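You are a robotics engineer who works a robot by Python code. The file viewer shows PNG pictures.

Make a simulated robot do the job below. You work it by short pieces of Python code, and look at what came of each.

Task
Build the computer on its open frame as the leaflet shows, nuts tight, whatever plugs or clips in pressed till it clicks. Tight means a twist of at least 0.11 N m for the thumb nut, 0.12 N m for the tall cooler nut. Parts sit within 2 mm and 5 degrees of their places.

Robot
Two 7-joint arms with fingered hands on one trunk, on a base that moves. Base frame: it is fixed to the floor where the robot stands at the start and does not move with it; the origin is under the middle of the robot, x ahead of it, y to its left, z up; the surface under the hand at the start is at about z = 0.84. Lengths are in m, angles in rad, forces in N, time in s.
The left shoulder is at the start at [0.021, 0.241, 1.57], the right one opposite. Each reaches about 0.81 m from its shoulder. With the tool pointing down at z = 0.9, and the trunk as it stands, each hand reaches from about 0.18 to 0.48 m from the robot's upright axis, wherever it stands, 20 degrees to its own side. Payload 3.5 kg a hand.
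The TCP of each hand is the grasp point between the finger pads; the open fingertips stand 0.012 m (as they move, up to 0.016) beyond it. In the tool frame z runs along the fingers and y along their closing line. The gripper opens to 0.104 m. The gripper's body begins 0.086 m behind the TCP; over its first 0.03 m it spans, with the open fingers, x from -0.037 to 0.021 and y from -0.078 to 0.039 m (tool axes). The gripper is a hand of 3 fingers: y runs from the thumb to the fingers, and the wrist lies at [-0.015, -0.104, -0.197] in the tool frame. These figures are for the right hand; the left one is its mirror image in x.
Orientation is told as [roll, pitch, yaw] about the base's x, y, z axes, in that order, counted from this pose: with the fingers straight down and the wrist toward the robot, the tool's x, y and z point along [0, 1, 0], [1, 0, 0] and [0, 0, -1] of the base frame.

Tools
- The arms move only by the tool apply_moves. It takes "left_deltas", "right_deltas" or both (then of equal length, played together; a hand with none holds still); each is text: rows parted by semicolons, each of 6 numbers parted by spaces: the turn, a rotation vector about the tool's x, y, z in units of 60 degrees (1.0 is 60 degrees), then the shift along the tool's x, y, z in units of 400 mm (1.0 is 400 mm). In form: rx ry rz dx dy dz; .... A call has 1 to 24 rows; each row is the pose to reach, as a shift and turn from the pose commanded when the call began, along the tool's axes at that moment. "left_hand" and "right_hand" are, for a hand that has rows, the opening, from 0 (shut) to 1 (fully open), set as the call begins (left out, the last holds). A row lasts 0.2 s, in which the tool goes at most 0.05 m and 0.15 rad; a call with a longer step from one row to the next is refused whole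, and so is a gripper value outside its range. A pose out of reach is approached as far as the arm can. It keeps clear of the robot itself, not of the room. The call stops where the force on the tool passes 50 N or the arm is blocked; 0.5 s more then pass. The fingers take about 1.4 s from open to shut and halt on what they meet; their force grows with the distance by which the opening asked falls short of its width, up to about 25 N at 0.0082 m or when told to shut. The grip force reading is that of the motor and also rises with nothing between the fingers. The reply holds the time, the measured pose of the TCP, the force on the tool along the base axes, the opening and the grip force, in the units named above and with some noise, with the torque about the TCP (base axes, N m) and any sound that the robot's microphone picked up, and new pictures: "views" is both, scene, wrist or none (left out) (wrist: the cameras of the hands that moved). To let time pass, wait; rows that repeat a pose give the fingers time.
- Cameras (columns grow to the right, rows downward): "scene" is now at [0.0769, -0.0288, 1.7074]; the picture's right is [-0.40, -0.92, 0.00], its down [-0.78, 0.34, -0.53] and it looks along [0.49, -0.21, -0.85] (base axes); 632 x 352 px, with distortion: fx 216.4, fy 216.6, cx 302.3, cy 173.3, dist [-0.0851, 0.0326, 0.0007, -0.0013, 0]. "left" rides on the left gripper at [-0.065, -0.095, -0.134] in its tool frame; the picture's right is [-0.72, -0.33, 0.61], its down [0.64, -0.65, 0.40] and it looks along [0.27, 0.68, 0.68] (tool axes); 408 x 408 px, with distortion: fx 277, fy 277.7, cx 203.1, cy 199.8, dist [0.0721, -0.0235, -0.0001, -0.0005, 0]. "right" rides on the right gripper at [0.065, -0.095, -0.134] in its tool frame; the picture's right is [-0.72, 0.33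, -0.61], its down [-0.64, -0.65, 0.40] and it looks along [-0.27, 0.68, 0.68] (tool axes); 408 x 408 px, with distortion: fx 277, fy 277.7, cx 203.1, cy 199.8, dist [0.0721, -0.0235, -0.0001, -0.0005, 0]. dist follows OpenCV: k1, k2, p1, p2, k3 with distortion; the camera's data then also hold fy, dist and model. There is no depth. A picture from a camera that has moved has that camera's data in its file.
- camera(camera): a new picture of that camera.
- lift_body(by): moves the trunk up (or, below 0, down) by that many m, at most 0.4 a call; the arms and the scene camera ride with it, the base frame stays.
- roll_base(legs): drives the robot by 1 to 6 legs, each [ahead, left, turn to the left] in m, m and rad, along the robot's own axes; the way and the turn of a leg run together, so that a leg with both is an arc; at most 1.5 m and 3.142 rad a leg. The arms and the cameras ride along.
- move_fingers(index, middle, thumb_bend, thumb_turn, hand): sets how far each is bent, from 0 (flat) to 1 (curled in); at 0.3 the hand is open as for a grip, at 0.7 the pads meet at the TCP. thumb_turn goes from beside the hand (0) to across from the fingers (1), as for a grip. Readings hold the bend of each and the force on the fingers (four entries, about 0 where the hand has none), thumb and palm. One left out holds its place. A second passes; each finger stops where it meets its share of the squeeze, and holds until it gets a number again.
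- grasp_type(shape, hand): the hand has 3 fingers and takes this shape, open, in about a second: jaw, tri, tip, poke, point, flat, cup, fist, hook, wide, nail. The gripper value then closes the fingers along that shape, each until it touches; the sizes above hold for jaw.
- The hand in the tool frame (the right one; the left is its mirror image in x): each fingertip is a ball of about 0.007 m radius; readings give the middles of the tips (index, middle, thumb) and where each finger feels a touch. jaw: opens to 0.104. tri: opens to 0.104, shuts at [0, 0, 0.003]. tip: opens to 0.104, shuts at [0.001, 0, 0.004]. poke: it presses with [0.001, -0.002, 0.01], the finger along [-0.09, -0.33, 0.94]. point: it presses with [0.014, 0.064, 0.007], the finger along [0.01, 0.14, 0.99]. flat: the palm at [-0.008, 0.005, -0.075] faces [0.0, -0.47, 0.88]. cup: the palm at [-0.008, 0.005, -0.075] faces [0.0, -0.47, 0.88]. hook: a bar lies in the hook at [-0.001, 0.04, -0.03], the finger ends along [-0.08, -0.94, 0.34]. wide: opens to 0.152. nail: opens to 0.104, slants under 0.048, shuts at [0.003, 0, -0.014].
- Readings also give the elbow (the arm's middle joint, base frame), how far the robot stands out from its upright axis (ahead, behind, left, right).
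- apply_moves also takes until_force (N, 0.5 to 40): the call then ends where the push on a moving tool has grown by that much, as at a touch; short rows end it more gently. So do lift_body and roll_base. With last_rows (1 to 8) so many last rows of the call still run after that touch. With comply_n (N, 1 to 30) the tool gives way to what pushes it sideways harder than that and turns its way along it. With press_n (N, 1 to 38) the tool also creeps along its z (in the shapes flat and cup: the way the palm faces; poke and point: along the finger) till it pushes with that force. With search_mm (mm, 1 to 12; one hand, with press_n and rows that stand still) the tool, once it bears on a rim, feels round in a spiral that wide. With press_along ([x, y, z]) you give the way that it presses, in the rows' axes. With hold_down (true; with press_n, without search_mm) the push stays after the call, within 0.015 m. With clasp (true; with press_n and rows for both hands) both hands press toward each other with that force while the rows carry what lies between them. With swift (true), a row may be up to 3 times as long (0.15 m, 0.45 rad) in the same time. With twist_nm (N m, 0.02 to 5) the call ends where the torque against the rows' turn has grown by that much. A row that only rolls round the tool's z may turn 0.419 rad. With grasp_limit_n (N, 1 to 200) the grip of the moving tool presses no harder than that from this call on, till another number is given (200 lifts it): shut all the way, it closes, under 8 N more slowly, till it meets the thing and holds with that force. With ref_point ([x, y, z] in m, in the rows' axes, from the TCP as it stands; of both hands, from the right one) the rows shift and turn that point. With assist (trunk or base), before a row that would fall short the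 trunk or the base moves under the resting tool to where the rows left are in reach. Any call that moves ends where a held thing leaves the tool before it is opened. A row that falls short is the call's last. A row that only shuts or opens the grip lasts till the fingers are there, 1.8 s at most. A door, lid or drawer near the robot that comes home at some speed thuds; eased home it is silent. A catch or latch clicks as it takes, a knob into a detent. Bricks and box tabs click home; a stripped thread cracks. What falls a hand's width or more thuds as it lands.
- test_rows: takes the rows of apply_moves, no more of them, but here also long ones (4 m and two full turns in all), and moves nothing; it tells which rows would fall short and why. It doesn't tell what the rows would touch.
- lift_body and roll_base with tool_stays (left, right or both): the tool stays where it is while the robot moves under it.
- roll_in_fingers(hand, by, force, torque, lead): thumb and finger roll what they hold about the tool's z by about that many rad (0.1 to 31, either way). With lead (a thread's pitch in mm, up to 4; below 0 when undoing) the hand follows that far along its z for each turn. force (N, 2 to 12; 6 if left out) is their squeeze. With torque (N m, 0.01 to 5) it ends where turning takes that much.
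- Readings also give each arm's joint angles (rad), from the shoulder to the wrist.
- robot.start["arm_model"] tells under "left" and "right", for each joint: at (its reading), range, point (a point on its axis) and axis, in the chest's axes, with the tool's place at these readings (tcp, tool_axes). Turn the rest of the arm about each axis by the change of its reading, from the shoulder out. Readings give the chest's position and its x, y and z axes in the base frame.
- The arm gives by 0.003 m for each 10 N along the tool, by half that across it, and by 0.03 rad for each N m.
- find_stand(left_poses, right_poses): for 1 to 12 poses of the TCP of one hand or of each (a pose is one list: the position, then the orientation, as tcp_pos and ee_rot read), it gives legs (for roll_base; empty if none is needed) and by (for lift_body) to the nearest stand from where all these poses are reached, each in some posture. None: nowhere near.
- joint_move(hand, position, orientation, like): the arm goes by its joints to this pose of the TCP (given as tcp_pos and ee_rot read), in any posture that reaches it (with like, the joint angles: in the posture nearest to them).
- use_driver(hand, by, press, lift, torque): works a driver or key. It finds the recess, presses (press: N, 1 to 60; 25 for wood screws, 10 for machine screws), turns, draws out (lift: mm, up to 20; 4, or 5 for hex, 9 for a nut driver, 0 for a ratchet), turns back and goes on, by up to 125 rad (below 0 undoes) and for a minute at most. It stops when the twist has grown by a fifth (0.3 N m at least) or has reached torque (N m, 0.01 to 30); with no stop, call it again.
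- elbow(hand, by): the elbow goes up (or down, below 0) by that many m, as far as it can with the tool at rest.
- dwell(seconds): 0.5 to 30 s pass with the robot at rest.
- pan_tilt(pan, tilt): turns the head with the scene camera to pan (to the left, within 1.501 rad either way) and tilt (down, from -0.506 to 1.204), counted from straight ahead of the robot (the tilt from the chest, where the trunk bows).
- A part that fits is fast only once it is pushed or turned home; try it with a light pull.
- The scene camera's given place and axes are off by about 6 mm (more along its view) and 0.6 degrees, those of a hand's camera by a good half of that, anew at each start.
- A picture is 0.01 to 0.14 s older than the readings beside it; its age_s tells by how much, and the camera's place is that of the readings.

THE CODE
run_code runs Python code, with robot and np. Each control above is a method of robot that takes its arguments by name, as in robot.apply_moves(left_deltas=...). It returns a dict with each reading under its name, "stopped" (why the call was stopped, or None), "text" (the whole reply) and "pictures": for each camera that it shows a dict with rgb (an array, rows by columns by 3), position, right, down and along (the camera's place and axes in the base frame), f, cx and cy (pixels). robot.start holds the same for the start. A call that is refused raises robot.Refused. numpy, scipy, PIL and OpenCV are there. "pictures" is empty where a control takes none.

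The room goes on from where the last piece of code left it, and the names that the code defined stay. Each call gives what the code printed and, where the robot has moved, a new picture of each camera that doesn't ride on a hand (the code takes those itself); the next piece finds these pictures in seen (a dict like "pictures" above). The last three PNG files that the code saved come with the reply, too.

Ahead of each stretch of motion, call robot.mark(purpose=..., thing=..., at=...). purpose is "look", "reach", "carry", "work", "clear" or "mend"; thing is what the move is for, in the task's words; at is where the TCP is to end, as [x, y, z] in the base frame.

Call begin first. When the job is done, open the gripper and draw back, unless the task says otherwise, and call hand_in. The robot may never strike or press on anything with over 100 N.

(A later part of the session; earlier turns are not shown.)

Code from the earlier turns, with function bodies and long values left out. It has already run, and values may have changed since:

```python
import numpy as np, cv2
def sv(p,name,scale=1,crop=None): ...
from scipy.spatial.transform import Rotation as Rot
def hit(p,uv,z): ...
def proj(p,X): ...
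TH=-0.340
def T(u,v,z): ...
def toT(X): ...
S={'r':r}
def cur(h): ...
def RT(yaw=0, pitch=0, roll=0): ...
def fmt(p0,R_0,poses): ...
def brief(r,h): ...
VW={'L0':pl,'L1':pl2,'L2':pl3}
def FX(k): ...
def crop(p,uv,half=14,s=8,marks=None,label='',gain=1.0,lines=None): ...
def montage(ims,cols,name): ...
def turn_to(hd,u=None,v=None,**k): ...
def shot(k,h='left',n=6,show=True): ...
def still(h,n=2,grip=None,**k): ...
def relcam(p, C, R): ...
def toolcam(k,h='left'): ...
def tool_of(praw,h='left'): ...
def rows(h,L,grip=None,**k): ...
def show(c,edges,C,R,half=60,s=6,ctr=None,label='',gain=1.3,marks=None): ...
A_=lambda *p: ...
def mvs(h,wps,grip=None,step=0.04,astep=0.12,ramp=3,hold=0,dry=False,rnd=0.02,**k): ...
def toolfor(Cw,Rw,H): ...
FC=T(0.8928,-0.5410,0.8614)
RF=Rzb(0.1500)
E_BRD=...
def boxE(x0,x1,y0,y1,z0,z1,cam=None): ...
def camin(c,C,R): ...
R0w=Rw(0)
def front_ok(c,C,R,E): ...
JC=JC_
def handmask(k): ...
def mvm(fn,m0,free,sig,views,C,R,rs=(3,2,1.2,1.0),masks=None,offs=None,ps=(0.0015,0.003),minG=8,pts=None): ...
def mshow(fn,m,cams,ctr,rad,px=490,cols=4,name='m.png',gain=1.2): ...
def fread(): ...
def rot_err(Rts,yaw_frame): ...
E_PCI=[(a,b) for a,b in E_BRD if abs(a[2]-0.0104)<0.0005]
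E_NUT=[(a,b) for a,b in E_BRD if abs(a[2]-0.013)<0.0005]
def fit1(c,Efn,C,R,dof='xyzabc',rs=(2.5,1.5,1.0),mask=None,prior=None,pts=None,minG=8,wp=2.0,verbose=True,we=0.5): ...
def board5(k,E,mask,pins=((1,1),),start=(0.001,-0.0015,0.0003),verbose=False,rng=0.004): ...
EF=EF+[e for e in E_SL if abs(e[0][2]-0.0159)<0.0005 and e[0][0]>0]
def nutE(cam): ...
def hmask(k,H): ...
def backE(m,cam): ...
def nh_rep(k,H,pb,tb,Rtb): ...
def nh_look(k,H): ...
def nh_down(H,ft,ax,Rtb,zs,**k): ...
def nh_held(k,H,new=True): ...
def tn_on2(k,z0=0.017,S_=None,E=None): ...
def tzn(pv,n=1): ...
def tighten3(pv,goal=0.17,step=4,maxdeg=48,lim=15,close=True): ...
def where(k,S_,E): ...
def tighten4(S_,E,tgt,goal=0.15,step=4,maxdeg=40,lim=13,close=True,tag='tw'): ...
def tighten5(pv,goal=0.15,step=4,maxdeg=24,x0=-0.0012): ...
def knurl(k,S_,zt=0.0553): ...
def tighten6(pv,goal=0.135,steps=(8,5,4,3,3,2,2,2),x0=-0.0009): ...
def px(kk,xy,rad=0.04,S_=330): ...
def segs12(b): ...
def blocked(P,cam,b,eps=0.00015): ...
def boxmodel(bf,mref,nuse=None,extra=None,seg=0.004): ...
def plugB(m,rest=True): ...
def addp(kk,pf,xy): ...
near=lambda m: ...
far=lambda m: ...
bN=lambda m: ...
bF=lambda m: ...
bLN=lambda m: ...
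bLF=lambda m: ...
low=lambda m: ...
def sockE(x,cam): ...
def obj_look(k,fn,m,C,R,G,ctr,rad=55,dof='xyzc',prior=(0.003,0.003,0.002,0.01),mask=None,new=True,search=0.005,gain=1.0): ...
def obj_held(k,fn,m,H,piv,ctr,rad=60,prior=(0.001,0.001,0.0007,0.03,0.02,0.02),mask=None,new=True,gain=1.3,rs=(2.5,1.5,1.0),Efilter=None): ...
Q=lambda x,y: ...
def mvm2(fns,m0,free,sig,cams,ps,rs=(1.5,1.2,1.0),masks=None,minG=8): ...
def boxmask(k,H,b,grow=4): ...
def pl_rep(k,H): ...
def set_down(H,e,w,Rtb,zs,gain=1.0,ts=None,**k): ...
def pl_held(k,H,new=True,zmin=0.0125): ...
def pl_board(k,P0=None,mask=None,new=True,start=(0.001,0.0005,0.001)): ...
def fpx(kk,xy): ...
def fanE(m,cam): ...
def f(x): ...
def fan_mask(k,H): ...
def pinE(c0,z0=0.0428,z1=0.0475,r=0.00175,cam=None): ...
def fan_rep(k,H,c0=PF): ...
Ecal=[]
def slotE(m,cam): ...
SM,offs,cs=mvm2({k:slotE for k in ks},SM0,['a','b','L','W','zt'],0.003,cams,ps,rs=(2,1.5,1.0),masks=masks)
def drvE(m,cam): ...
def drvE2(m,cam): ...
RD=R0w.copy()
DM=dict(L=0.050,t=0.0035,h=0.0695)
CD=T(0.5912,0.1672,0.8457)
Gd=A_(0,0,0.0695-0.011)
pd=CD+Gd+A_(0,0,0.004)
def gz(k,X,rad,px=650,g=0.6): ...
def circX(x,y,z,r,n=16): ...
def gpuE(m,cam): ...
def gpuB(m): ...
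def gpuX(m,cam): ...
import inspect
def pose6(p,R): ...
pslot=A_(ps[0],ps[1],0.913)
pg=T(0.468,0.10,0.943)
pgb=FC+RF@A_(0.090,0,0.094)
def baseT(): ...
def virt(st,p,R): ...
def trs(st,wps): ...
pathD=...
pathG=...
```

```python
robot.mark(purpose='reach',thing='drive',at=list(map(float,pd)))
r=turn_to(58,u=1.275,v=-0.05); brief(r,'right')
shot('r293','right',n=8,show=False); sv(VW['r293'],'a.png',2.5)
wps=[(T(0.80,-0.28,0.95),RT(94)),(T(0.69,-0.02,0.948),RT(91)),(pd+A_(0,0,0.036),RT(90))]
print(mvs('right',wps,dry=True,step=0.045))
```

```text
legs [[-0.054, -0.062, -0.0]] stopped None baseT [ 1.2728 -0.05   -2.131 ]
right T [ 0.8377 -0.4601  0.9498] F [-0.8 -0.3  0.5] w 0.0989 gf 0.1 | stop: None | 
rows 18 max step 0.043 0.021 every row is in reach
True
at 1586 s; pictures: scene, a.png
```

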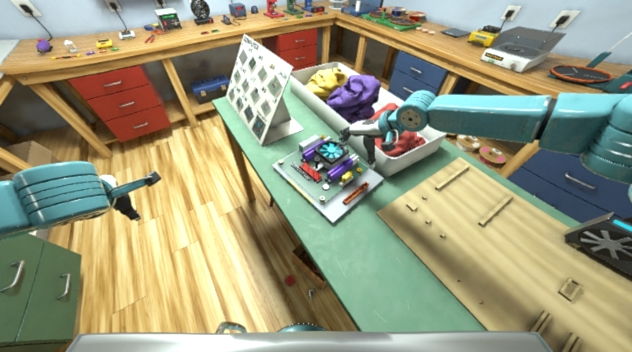

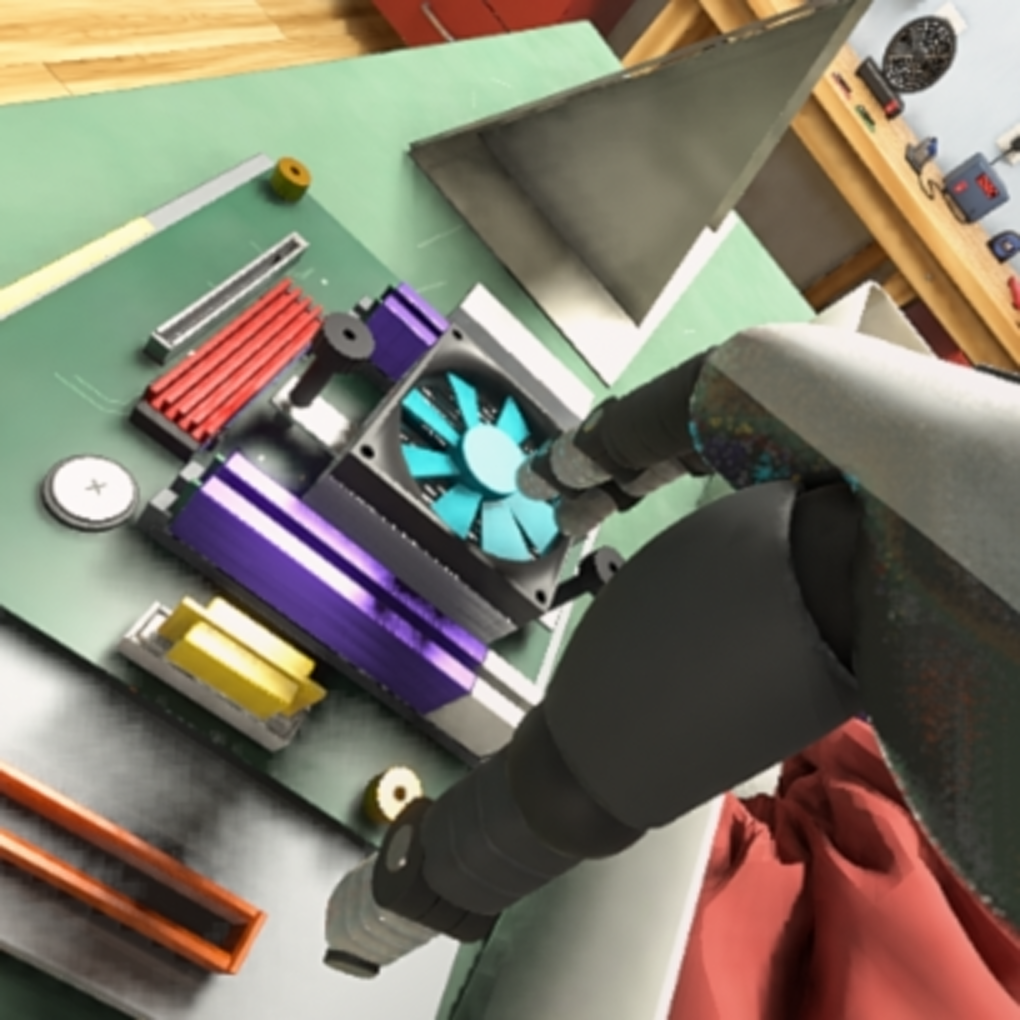

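```python
r=mvs('right',wps,step=0.045,grip=0.33,grasp_limit_n=18)
Cd1,Rd1,g,Rts=obj_look('r294',drvE,DM,CD,RD,Gd,(0,0,0.04),rad=130,dof='xyzac',prior=(0.003,0.003,0.001,0.02,0.01),search=0.007)
print(rot_err(Rts,90)); fread(); sv(VW['r294'],'a.png',2.5)
```

```text
right T [0.5908 0.1678 0.9439] F [ 0.1  0.9 -0.2] w 0.0352 gf 0.0 | stop: None | right joints allow a turn about the tool's z of: [1.047, -1.222]
   err mm [-0.4  0.6 -0.3] deg 0.13
(161, 0.18782822627454446) [0.5934 0.1676 0.8456] yaw -0.3 grip point in tool [ 1.7  1.1 42.9]
[-1.3274 -0.0351  0.5097]
['right_wrist_force: [0.4, 0.8, -0.2]', 'right_ft_torque: [-0.01, 0.0, 0.01]', 'right_gripper_width: 0.0352', 'right_finger_force: 0.0', 'right_finger forces: [0.0, 0.1, 0.0, 0.0, 0.1, 0.1]', 'right_fingertips: [[0.0061, 0.0237, 0.004], [-0.0116, 0.0239, 0.0043], [0.0007, -0.0246, 0.003]]']
at 1590 s; pictures: scene, m.png, a.png
```

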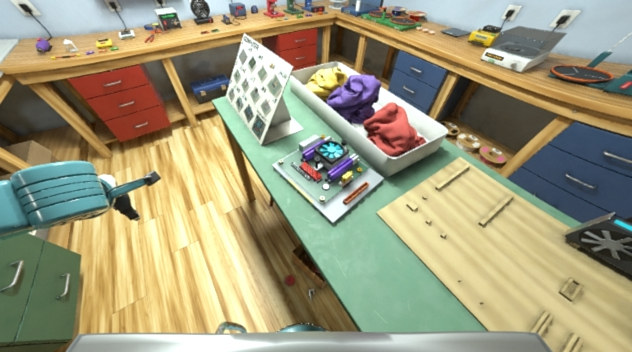

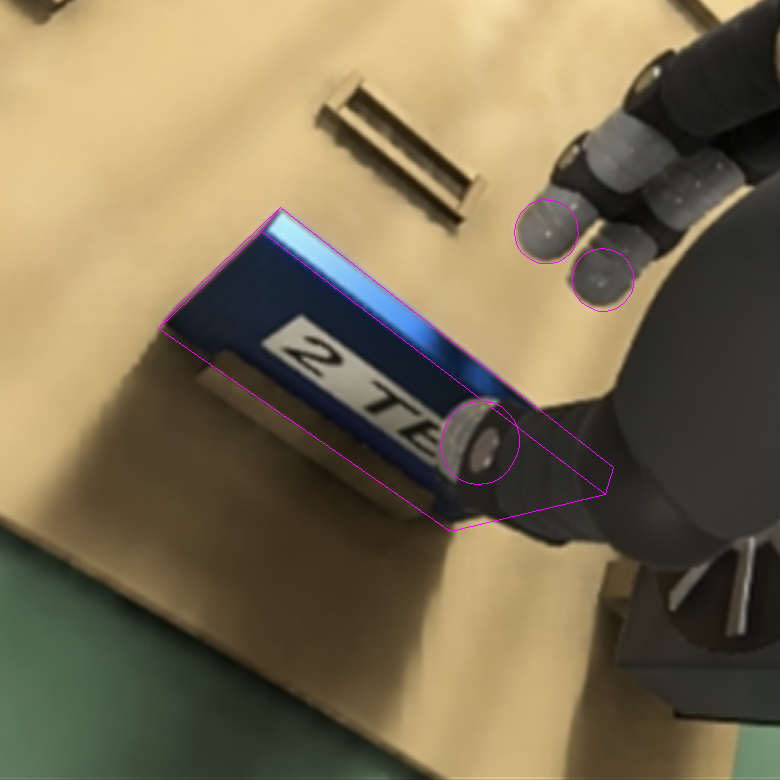

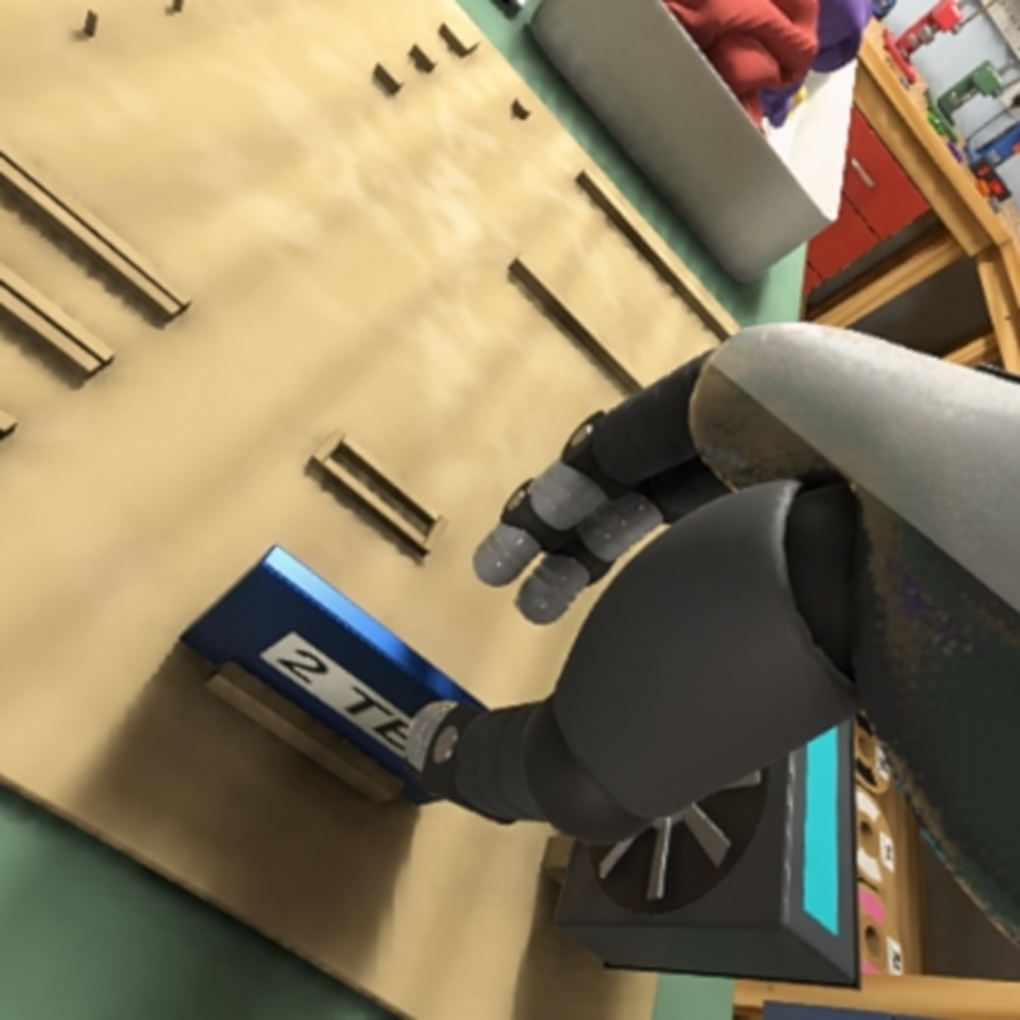

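```python
d=A_(0.0022,0.0009,0.0385)
r=rows('right',[(0,0,0.0,*(d*A_(min(1,2*t),min(1,2*t),t))) for t in (0.25,0.55,0.82,1.0)],until_force=4)
Cd2,Rd2,g,Rts=obj_look('r295',drvE,DM,Cd1,Rd1,Gd,(0,0,0.04),rad=130,dof='xyzac',prior=(0.003,0.003,0.001,0.02,0.01),search=0.004)
print(rot_err(Rts,90)); fread(); sv(VW['r295'],'a.png',2.5)
```

```text
right T [0.592  0.1639 0.9059] F [ 0.4  0.4 -0.2] w 0.0352 gf 0.0 | stop: None | right joints allow a turn about the tool's z of: [1.047, -0.349]
(159, 0.23659705851285479) [0.5923 0.1674 0.8453] yaw -0.3 grip point in tool [ 0.4 -1.4  2.9]
[-1.1493  0.0238  0.5336]
['right_wrist_force: [0.5, 0.2, -0.2]', 'right_ft_torque: [0.04, -0.01, -0.02]', 'right_gripper_width: 0.0352', 'right_finger_force: 0.0', 'right_finger forces: [0.0, 0.1, 0.0, 0.0, 0.0, 0.1]', 'right_fingertips: [[0.0061, 0.0237, 0.004], [-0.0116, 0.0239, 0.0043], [0.0007, -0.0246, 0.003]]']
at 1592 s; pictures: scene, m.png, a.png
```

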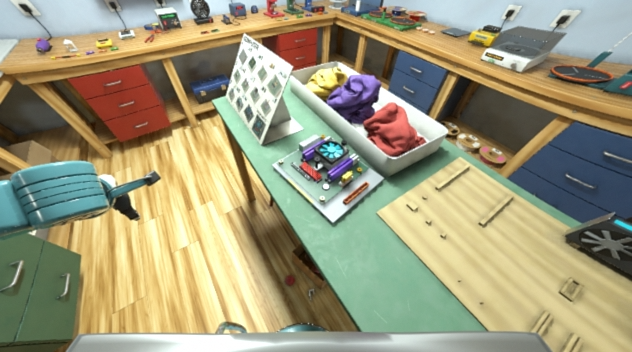

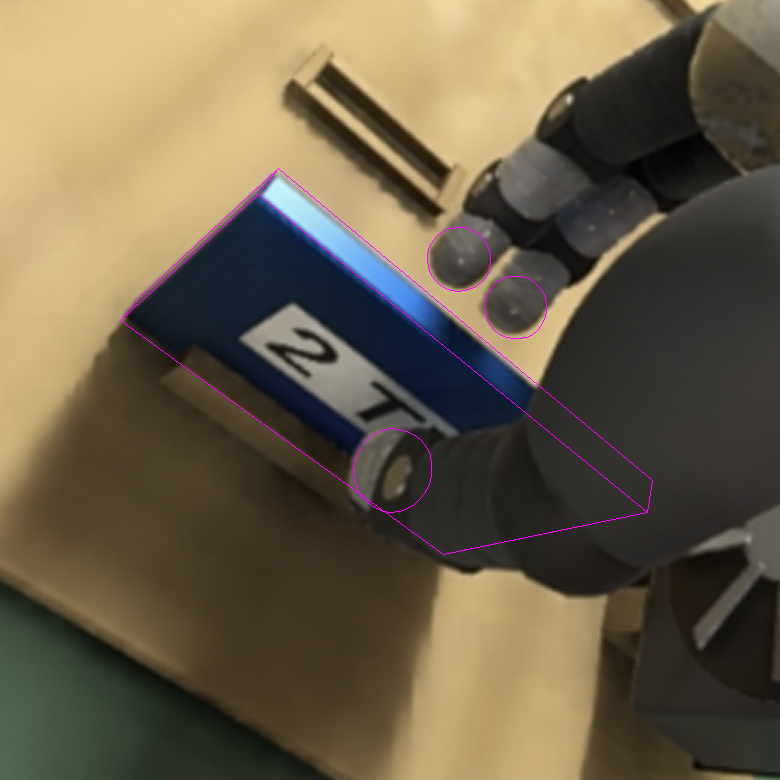

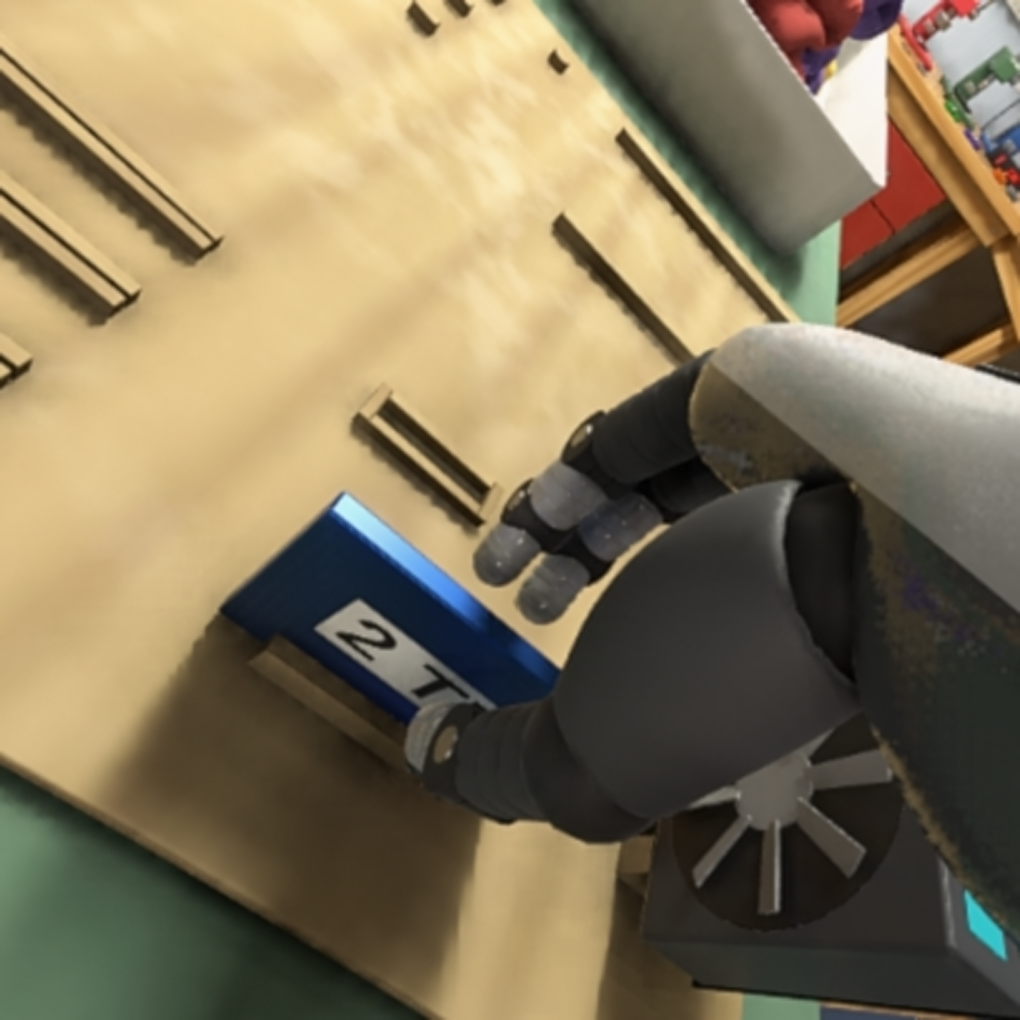

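```python
def drvL(m,cam):
    o=A_(m.get('x',0),m.get('y',0),0); cam=cam-o
    E=boxE(-m['L'],m['L'],-m['t'],m['t'],m.get('z0',0),m['h'],cam)
    E=[e for e in E if not(e[0][2]<0.005 and e[1][2]<0.005 and abs(e[0][0]-e[1][0])>0.05)] if m.get('rest',1) else E
    s=1 if cam[1]>0 else -1; y=s*(m['t']+0.0002)
    P=[A_(x,y,z) for x,z in((-m['ll'],m['lz0']),(m['ll'],m['lz0']),(m['ll'],m['lz1']),(-m['ll'],m['lz1']))]; E+=list(zip(P,P[1:]+P[:1]))
    if m.get('rest',1):
        for q in(1,-1): E.append((A_(q*0.037,s*m['t'],m.get('z0',0)),A_(q*m['L'],s*m['t'],m.get('z0',0))))
    return [(A+o,B+o) for A,B in E]
# label corners from r295 (picture pixels at 2.5x)
c=relcam(FX('r295'),Cd2,Rd2)
for uv in [(361,599),(314,627)]:
    d=hit(FX('r295'),np.array(uv)/2.5,0.0)-FX('r295')['position']; dd=Rd2.T@d; P=c['position']+dd*(0.0035-c['position'][1])/dd[1]; print((P*1e3).round(1))
```

```text
[29.4  3.5 49.5]
[30.2  3.5 25.8]
at 1592 s; pictures: none, as the robot has not moved
```

```python
m0=dict(x=0,y=0,L=0.05,t=0.0035,h=0.0695,z0=0.0005,ll=0.0295,lz0=0.0255,lz1=0.0495)
ks=['r294','r295','r13','r16','r17','r180','r239','r240','r44','r41']
DL,offs,cs=mvm(drvL,m0,['x','y','L','t','h','z0','ll','lz0','lz1'],0.002,ks,T(0.5925,0.1673,0.8457),RD,rs=(3,2,1.2,1.0))
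print({k:(np.r_[o[:3]*1e3,np.degrees(o[3:])]).round(1).tolist() for k,o in offs.items()})
mshow(drvL,DL,cs,(0,0,0.035),0.065,cols=4)
```

```text
n 2197 med 0.12 {'x': np.float64(-0.07), 'y': np.float64(-0.06), 'L': np.float64(50.24), 't': np.float64(3.37), 'h': np.float64(69.32), 'z0': np.float64(1.14), 'll': np.float64(30.85), 'lz0': np.float64(25.12), 'lz1': np.float64(49.92)}
mean off [-0.1 -0.   0. ] [ 0.06 -0.11 -0.03]
{'r294': [0.8, -0.9, -0.2, 0.3, -0.3, -0.1], 'r295': [-0.2, -0.1, -0.0, 0.4, -0.3, -0.1], 'r13': [-0.4, 0.1, -0.4, -0.2, -0.0, -0.3], 'r16': [-0.2, 0.1, -0.2, 0.1, -0.3, -0.4], 'r17': [-1.7, -0.3, -0.1, -0.0, -0.0, -0.3], 'r180': [0.6, 0.1, 0.5, 0.0, -0.0, 0.4], 'r239': [-0.0, -0.0, -0.0, 0.0, -0.0, -0.0], 'r240': [-0.0, 0.0, -0.0, -0.0, -0.0, -0.0], 'r44': [0.1, 0.0, 0.6, -0.0, -0.0, 0.3], 'r41': [0.1, 0.8, 0.2, -0.0, -0.1, 0.2]}
at 1592 s; pictures: m.png
```

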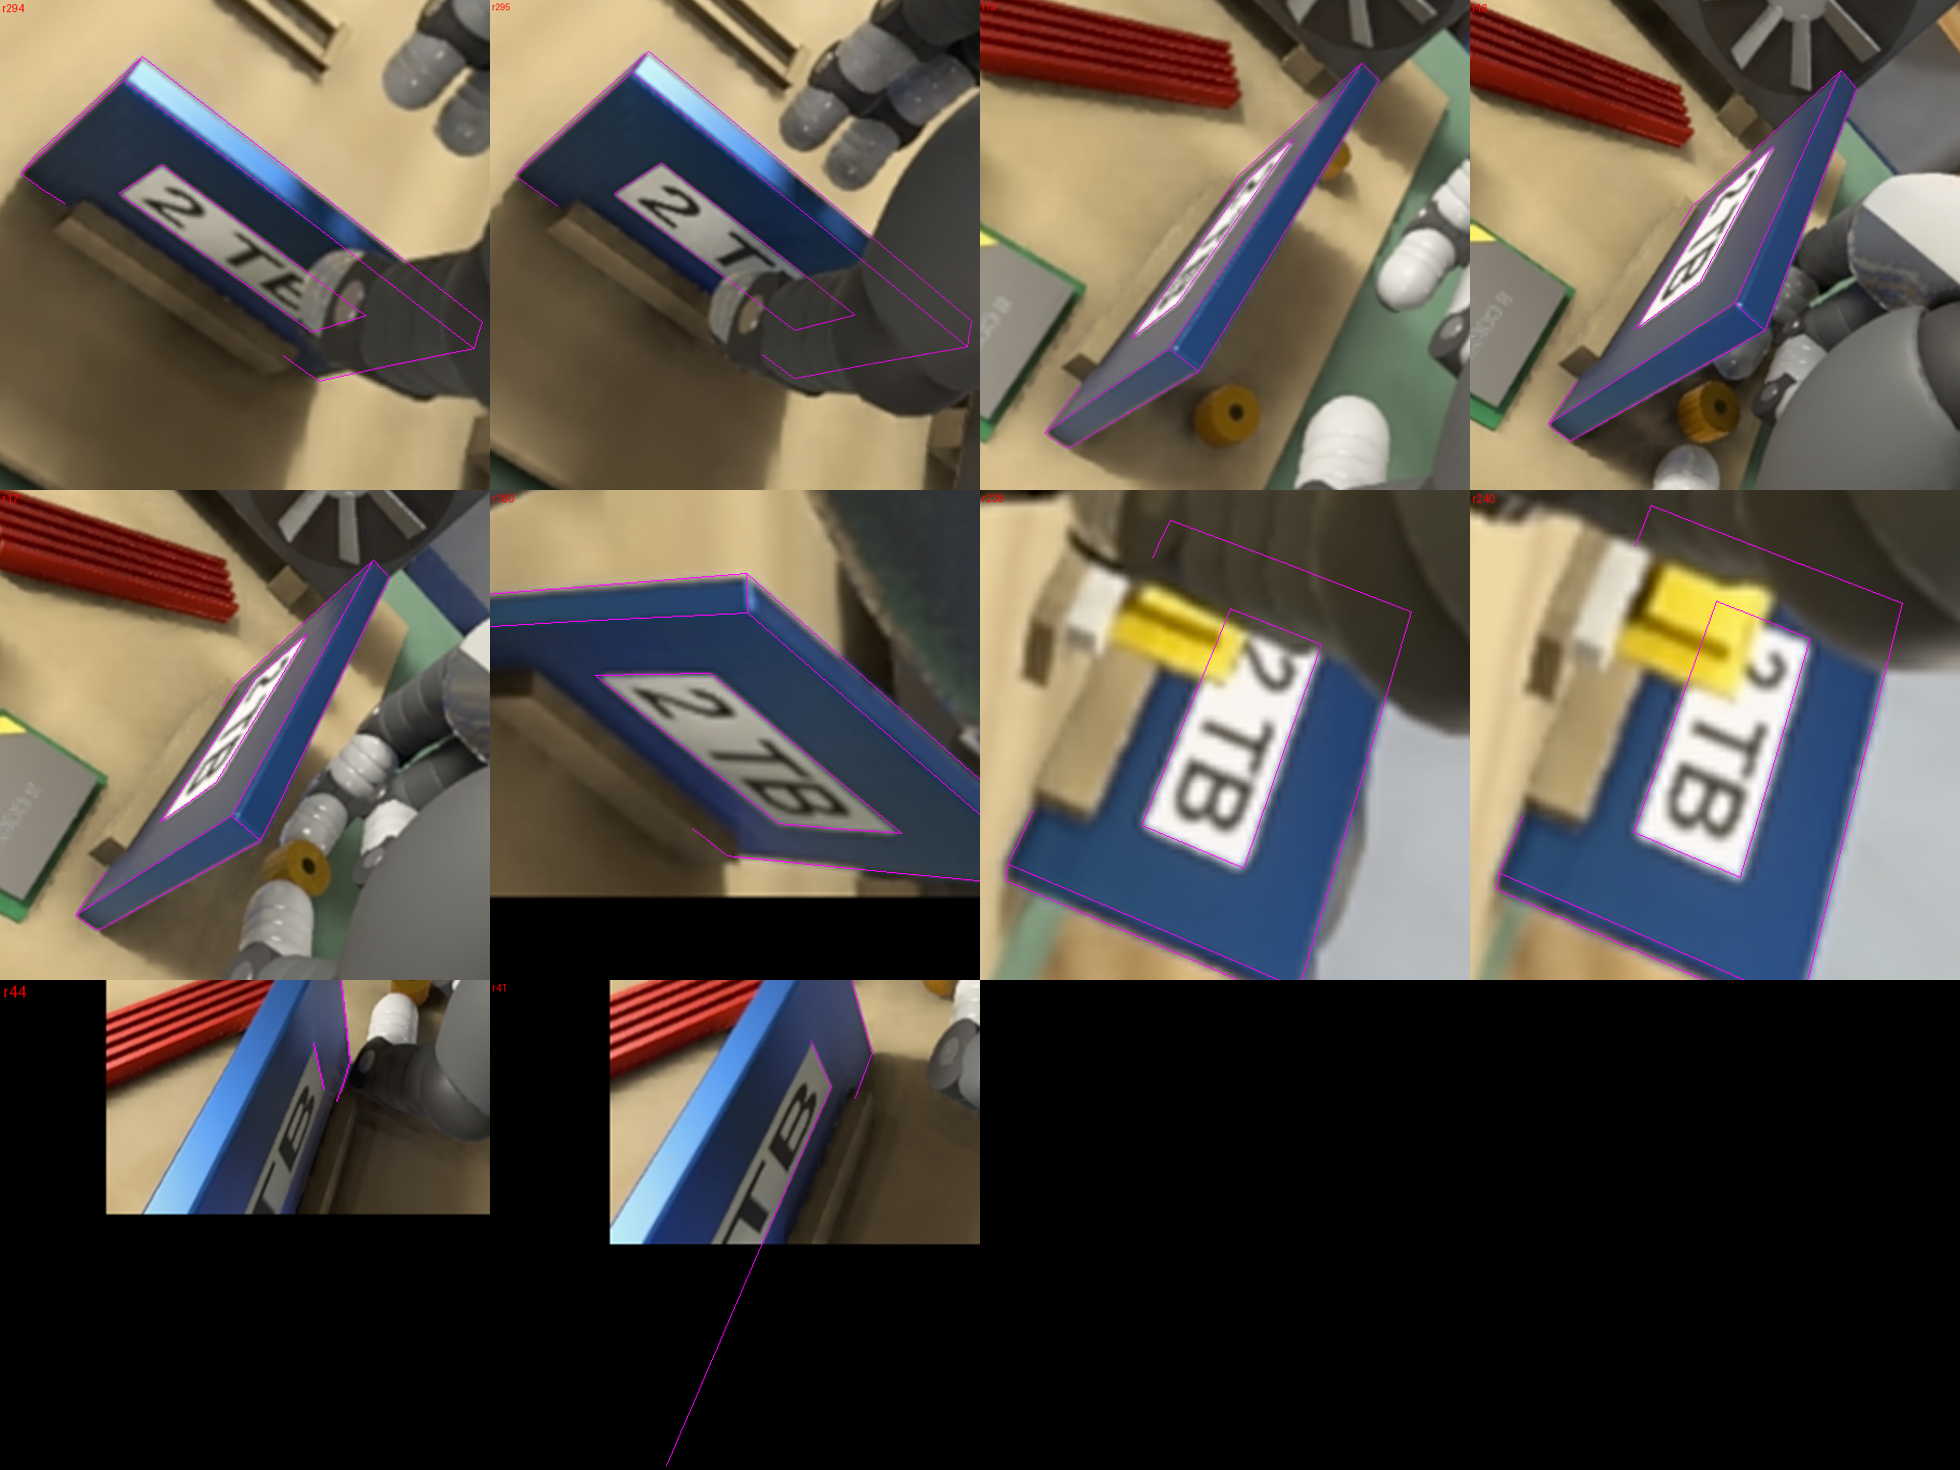

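```python
DL.update(x=0,y=0)
r=rows('right',[(0,0,0,0.0006,-0.001,0),(0,0,0,0.001,-0.002,0)],grip=0.16)
Cd3,Rd3,g,Rts=obj_look('r296',drvL,DL,Cd2,Rd2,Gd,(0,0,0.04),rad=130,dof='xyzac',prior=(0.003,0.003,0.001,0.01,0.01),search=0.003,mask=handmask('r296')|JC)
pt,Rt=tool_of(VW['r296'],'right'); Hd=(Rt.T@(Cd3-pt),Rt.T@Rd3)
r=still('right',3,grip=0.0,grasp_limit_n=18); fread()
Hd1=obj_held('r297',drvL,DL,Hd,Gd,(0,0,0.04),rad=130,prior=(0.001,0.002,0.0007,0.03,0.02,0.03))
```

```text
right T [0.5929 0.1684 0.9059] F [0.3 0.1 1. ] w 0.0205 gf 1.4 | stop: None | right joints allow a turn about the tool's z of: [1.047, -0.349]
(191, 0.2178883096205894) [0.593  0.1665 0.8451] yaw -0.6 grip point in tool [-0.8  1.6  3.3]
right T [0.593  0.1682 0.9062] F [-2.2 -0.3 -0.1] w 0.0011 gf 18.3 | stop: None | right joints allow a turn about the tool's z of: [1.047, -0.349]
['right_wrist_force: [-2.2, 0.5, -0.1]', 'right_mean force: [-0.22, -0.3, 0.21]', 'right_ft_torque: [0.01, 0.06, -0.11]', 'right_gripper_width: 0.0011', 'right_finger_force: 18.3', 'right_finger forces: [15.8, 4.8, 0.1, 0.0, 19.4, 0.1]', 'right_fingertips: [[0.0126, 0.004, 0.0041], [-0.0115, 0.0072, 0.0032], [0.0016, -0.0094, 0.0027]]', 'right_touch: [[0.0113, 0.0013, 0.004], [-0.0106, 0.0019, 0.0034], [0.0022, -0.0055, 0.0031]]']
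(155, 0.17620646100914364) grip pt [0.5 0.5 3.3] origin [ 1.4 -0.2 61.8] turn vs start [-0.1  0.7 -0.5]
at 1595 s; pictures: scene, m.png
```

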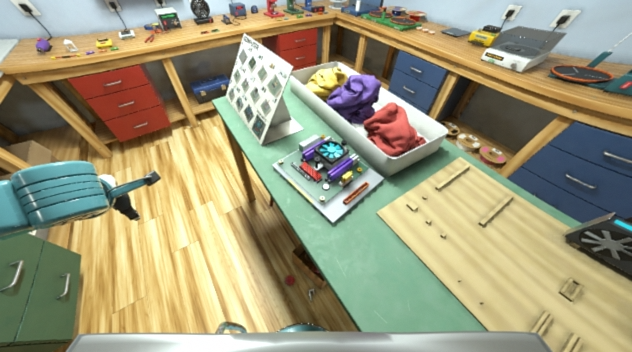

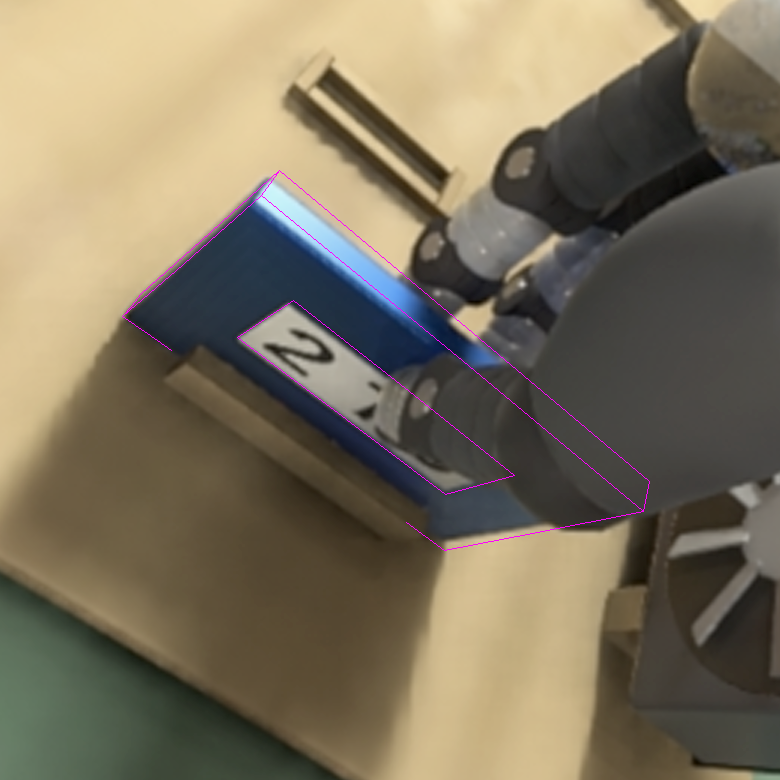

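```python
robot.mark(purpose='carry',thing='drive',at=list(map(float,pslot)))
r=rows('right',[(0,0,0,0,0,-z) for z in (0.004,0.011,0.021,0.034)],until_force=8); fread()
DL2=dict(DL,rest=0)
def held_search(k,fn,m,H,piv,mask,angs=((-3,0,3),(-2,0,2),(-6,-3,0,3,6)),sh=((-0.002,0,0.002),(-0.003,-0.0015,0,0.0015),(0,)),prior=(0.002,0.002,0.0015,0.04,0.04,0.04)):
    """several starts; keep the fit with the most well-matched edge points"""
    pc=toolcam(k,'right'); best=None
    E=front_ok(pc,H[0],H[1],fn(m,camin(pc,*H))); Ep=[(A-piv,B-piv) for A,B in E]
    import itertools
    for ax,az,dy in itertools.product(angs[0],angs[2],sh[1]):
        R1=Rot.from_rotvec(np.radians([ax,0,az])).as_matrix()@H[1]; C1=H[0]+H[1]@piv+A_(0,dy,0)
        try: C,R=fit1(pc,lambda cam:Ep,C1,R1,'xyzabc',rs=(2.5,1.5,1.0),prior=list(prior),mask=mask,minG=8,verbose=False)
        except Exception: continue
        sc=fit1.q[0]/(0.25+fit1.q[1])
        if best is None or sc>best[0]: best=(sc,C,R,fit1.q)
    _,C,R,q=best; print('search',q); return (C-R@piv,R)
shot('r298','right',n=8,show=False)
Hd2=held_search('r298',drvL,DL2,Hd1,Gd,JC)
Hd2=obj_held('r298',drvL,DL2,Hd2,Gd,(0,0,0.04),rad=130,new=False,rs=(1.5,1.0))
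print(np.degrees(Rot.from_matrix(Hd2[1]@(RT(90).T@R0w).T).as_rotvec()))
```

```text
right T [0.5926 0.167  0.9398] F [ 0.4 -0.4 -1.1] w 0.0001 gf 17.9 | stop: None | right joints allow a turn about the tool's z of: [1.047, -1.222]
['right_wrist_force: [0.3, -0.5, -1.1]', 'right_ft_torque: [-0.01, 0.01, 0.03]', 'right_gripper_width: 0.0001', 'right_finger_force: 17.9', 'right_finger forces: [12.5, 5.4, 0.1, 0.0, 16.8, 0.0]', 'right_fingertips: [[0.0024, 0.0076, 0.0037], [-0.01, 0.0076, 0.0033], [-0.0015, -0.0098, 0.0034]]', 'right_touch: [[0.0022, 0.0028, 0.0042], [-0.0096, 0.0028, 0.0034], [-0.0019, -0.004, 0.0031]]']
search (191, 0.13638004379223498)
(272, 0.16531495991930223) grip pt [-2.5  0.2  3.6] origin [-5.6 -1.2 62. ] turn vs start [ 0.4 -0.3 -0.6]
[ 1.2429 -3.1395  3.2928]
at 1596 s; pictures: scene, m.png
```

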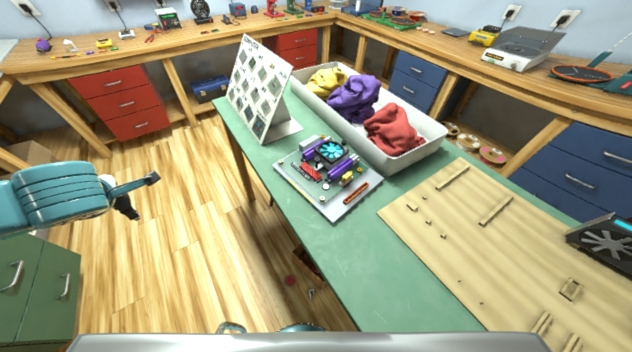

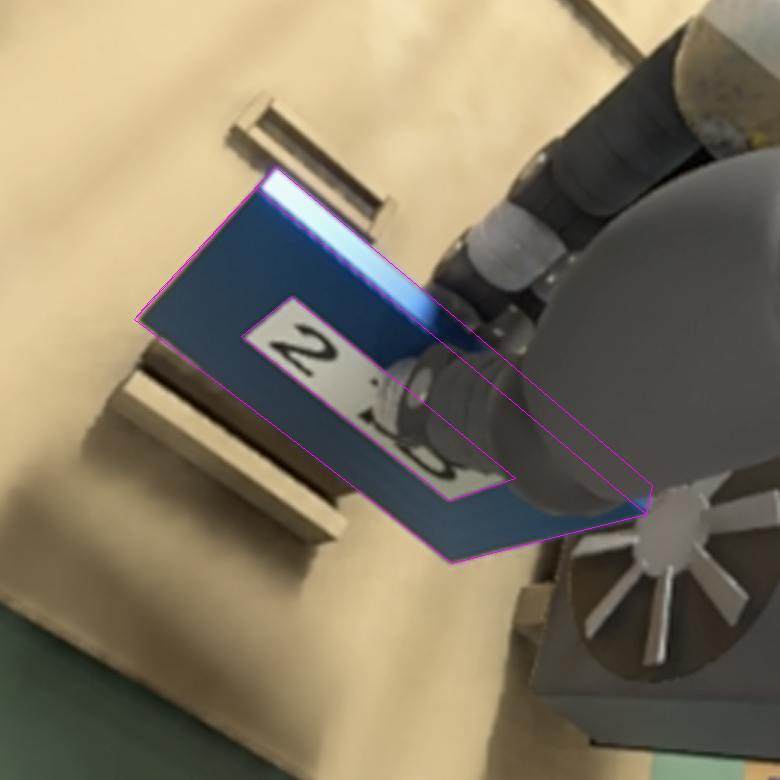

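```python
PS=A_(SM['a'],SM['b'],-0.0114)
Cw=FC+RF@(PS+A_(0.0007,0.0,0.0139+0.016))
pT,RTt=toolfor(Cw,RF,Hd2); print(toT(pT),rot_err(R0w.T@RTt,98.7))
wps=[(T(0.69,-0.02,0.946),RT(93)),(T(0.80,-0.25,0.947),RTt),(pT,RTt)]
r=mvs('right',wps,step=0.036); fread()
shot('r299','right',n=8,show=False)
Hd3=held_search('r299',drvL,DL2,Hd2,Gd,JC,angs=((-2,0,2),0,(-2,0,2)),sh=(0,(-0.001,0.001)))
Hd3=obj_held('r299',drvL,DL2,Hd3,Gd,(0,0,0.02),rad=140,new=False,rs=(1.5,1.0))
print(np.degrees(Rot.from_matrix(Hd3[1]@(RT(90).T@R0w).T).as_rotvec()))
```

```text
[ 0.8733 -0.3963  0.9421] [-0.7531 -3.2915  3.3137]
right T [ 0.873  -0.3975  0.9426] F [ 1.2 -0.3 -0.8] w 0.0007 gf 17.6 | stop: None | right joints allow a turn about the tool's z of: [2.793, 0.0]
   err mm [-0.3 -1.2  0.5] deg 0.31
['right_wrist_force: [1.0, -0.7, -0.8]', 'right_ft_torque: [0.03, -0.01, 0.02]', 'right_gripper_width: 0.0007', 'right_finger_force: 17.6', 'right_finger forces: [12.9, 5.0, 0.1, 0.0, 18.0, 0.1]', 'right_fingertips: [[0.0093, 0.0041, 0.004], [-0.0096, 0.0057, 0.0026], [0.0006, -0.0114, 0.0023]]', 'right_touch: [[0.0091, 0.0015, 0.0047], [-0.01, 0.0013, 0.0033], [0.0009, -0.0059, 0.0035]]']
search (256, 0.21188509582644416)
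(246, 0.17789802729022347) grip pt [-0.8 -1.8  2.7] origin [-3.  -3.5 61.2] turn vs start [ 0.1  0.1 -0.4]
[ 1.6834 -2.0538 -1.5153]
at 1601 s; pictures: scene, m.png
```

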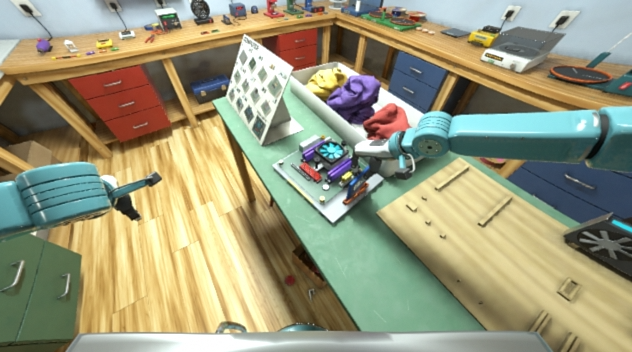

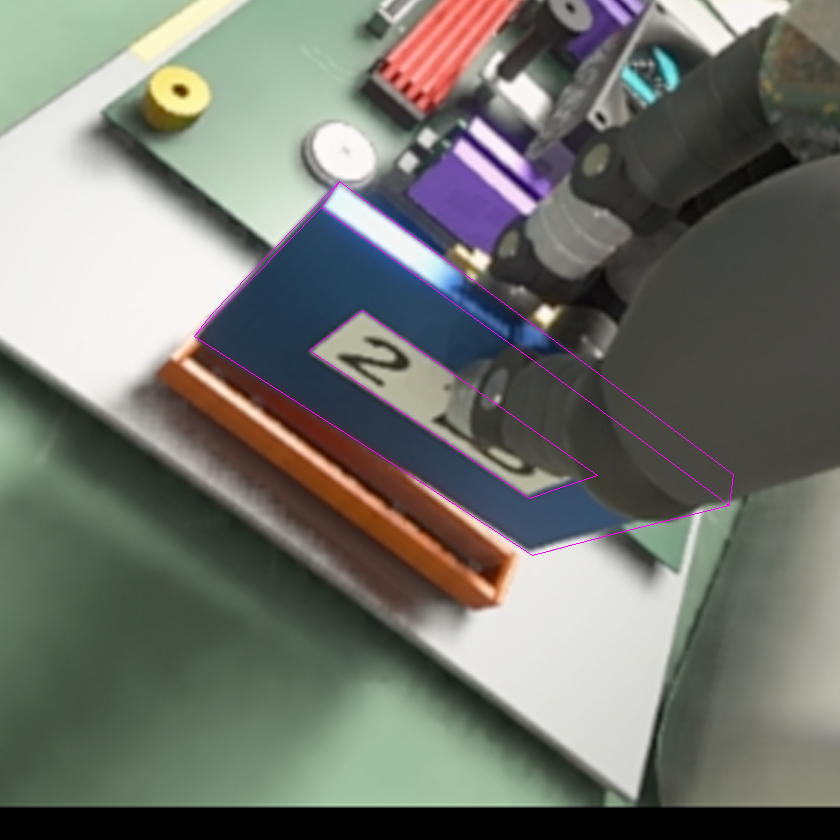

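```python
EDB=E_PCI+E_NUT+E_BRD+sum(Ecal,[])+EF
def drv_rep(k,H):
    mk=JC|boxmask(k,H,(-0.051,0.051,-0.004,0.004,0,0.070),2)
    Es=slotE(SM,A_(0.06,0.24,0.2))
    pb,tb,Rtb=board5(k,E_PCI+E_NUT+E_BRD+sum(Ecal,[])+Es,mk,pins=(),start=(0.0007,0.0,0.001),rng=0.005)
    o,_=fit1(pb,lambda cam:Es,np.zeros(3),np.eye(3),'xy',rs=(1.5,1.0),prior=[0.001,0.001],mask=mk,minG=8,verbose=False)
    Cb=tb+Rtb@H[0]; Rb=Rtb@H[1]; e=Cb-o-PS; w=np.degrees(Rot.from_matrix(Rb).as_rotvec())
    print('slot shift',(o*1e3).round(1),'drive-seat',(e*1e3).round(1),'turn',w.round(2),'ends z',[round(float((Cb+Rb@A_(s*0.05,0,0))[2]-PS[2])*1e3,1) for s in(1,-1)])
    En=[(Cb+Rb@A,Cb+Rb@B) for A,B in drvL(DL2,camin(pb,Cb,Rb))]+[(A+o,B+o) for A,B in Es]; X=PS+A_(0.006,0,0.025)
    montage([show(pb,En,np.zeros(3),np.eye(3),90,5,ctr=X,gain=1.2),crop(pb,proj(pb,X),90,5,gain=1.2)],2,'m.png'); return e,w,Rtb,tb
e,w,Rtb,tb=drv_rep('r299',Hd3)
```

```text
board5 (661, 0.18058496361177628) [ 1.   0.4 -0.3] [-0.07  0.04  0.16]
slot shift [ 0.  -0.1  0. ] drive-seat [ 2.6  0.9 32.5] turn [ 0.23 -0.62  4.85] ends z [33.1, 32.0]
at 1601 s; pictures: m.png
```

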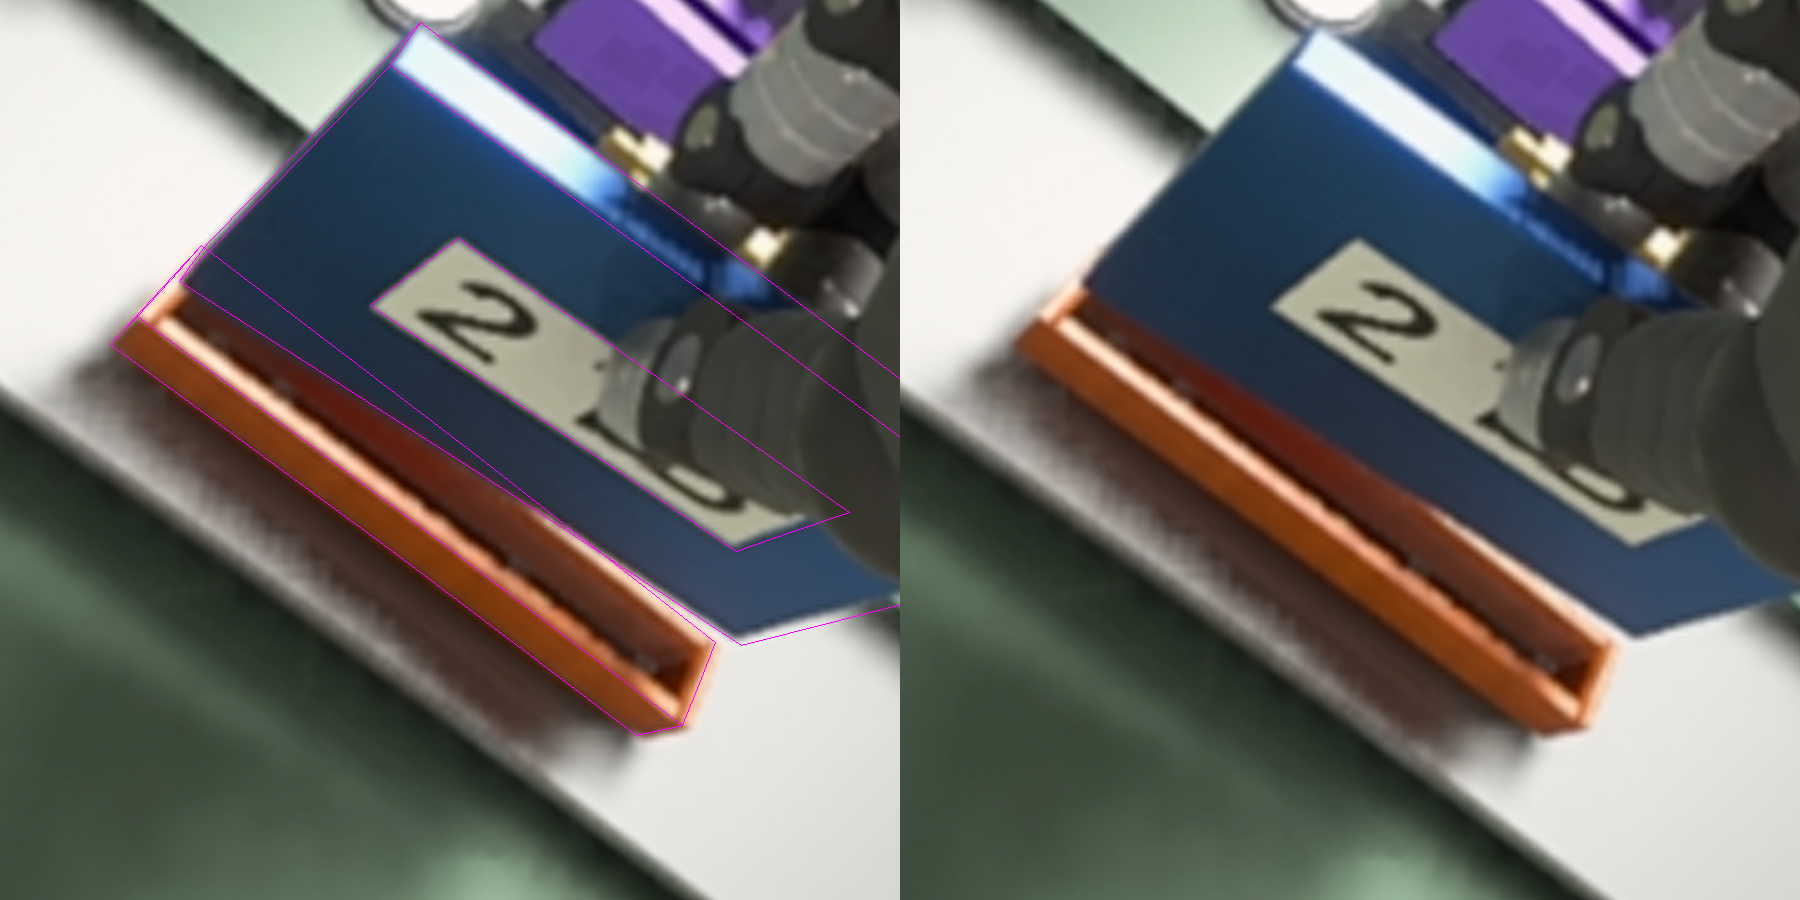

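```python
r=set_down(Hd3,e,w,Rtb,[0.030,0.026,0.022,0.0195,0.0185],gain=0.85,until_force=3,grasp_limit_n=13); fread()
def drv_all(k,H):
    shot(k,'right',n=8,show=False)
    H=held_search(k,drvL,DL2,H,Gd,JC,angs=((-1.5,1.5),0,(-3,0,3)),sh=(0,(-0.001,0.001)))
    H=obj_held(k,drvL,DL2,H,Gd,(0,0,0.02),rad=140,new=False,rs=(1.5,1.0))
    print('in hand',np.degrees(Rot.from_matrix(H[1]@(RT(90).T@R0w).T).as_rotvec()).round(1))
    return (H,*drv_rep(k,H))
Hd4,e,w,Rtb,tb=drv_all('r300',Hd3)
```

```text
right T [ 0.8716 -0.397   0.9288] F [0.5 0.1 0.8] w 0.0007 gf 13.2 | stop: None | right joints allow a turn about the tool's z of: [2.793, 0.0]
['right_wrist_force: [0.5, -0.1, 0.8]', 'right_ft_torque: [0.02, 0.02, 0.0]', 'right_gripper_width: 0.0007', 'right_finger_force: 13.2', 'right_finger forces: [9.9, 2.7, 0.1, 0.0, 12.8, 0.0]', 'right_fingertips: [[0.0076, 0.007, 0.005], [-0.01, 0.0047, 0.0027], [0.0036, -0.0102, 0.0028]]', 'right_touch: [[0.0075, 0.0021, 0.0043], [-0.01, -0.0004, 0.003], [0.0026, -0.0051, 0.0035]]']
search (123, 0.2688840701994284)
(125, 0.24462614171078995) grip pt [-0.3 -2.7  2.8] origin [-1.8 -7.2 61.1] turn vs start [ 0.2 -0.1  0.2]
in hand [ 4.4 -1.6  2.4]
board5 (709, 0.13731695444745118) [1.2 0.2 0.6] [-0.16  0.05  0.11]
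slot shift [ 0.2 -0.2  0. ] drive-seat [ 1.   5.2 18.6] turn [ 2.81 -0.85 -3.9 ] ends z [19.2, 17.9]
at 1602 s; pictures: scene, m.png
```

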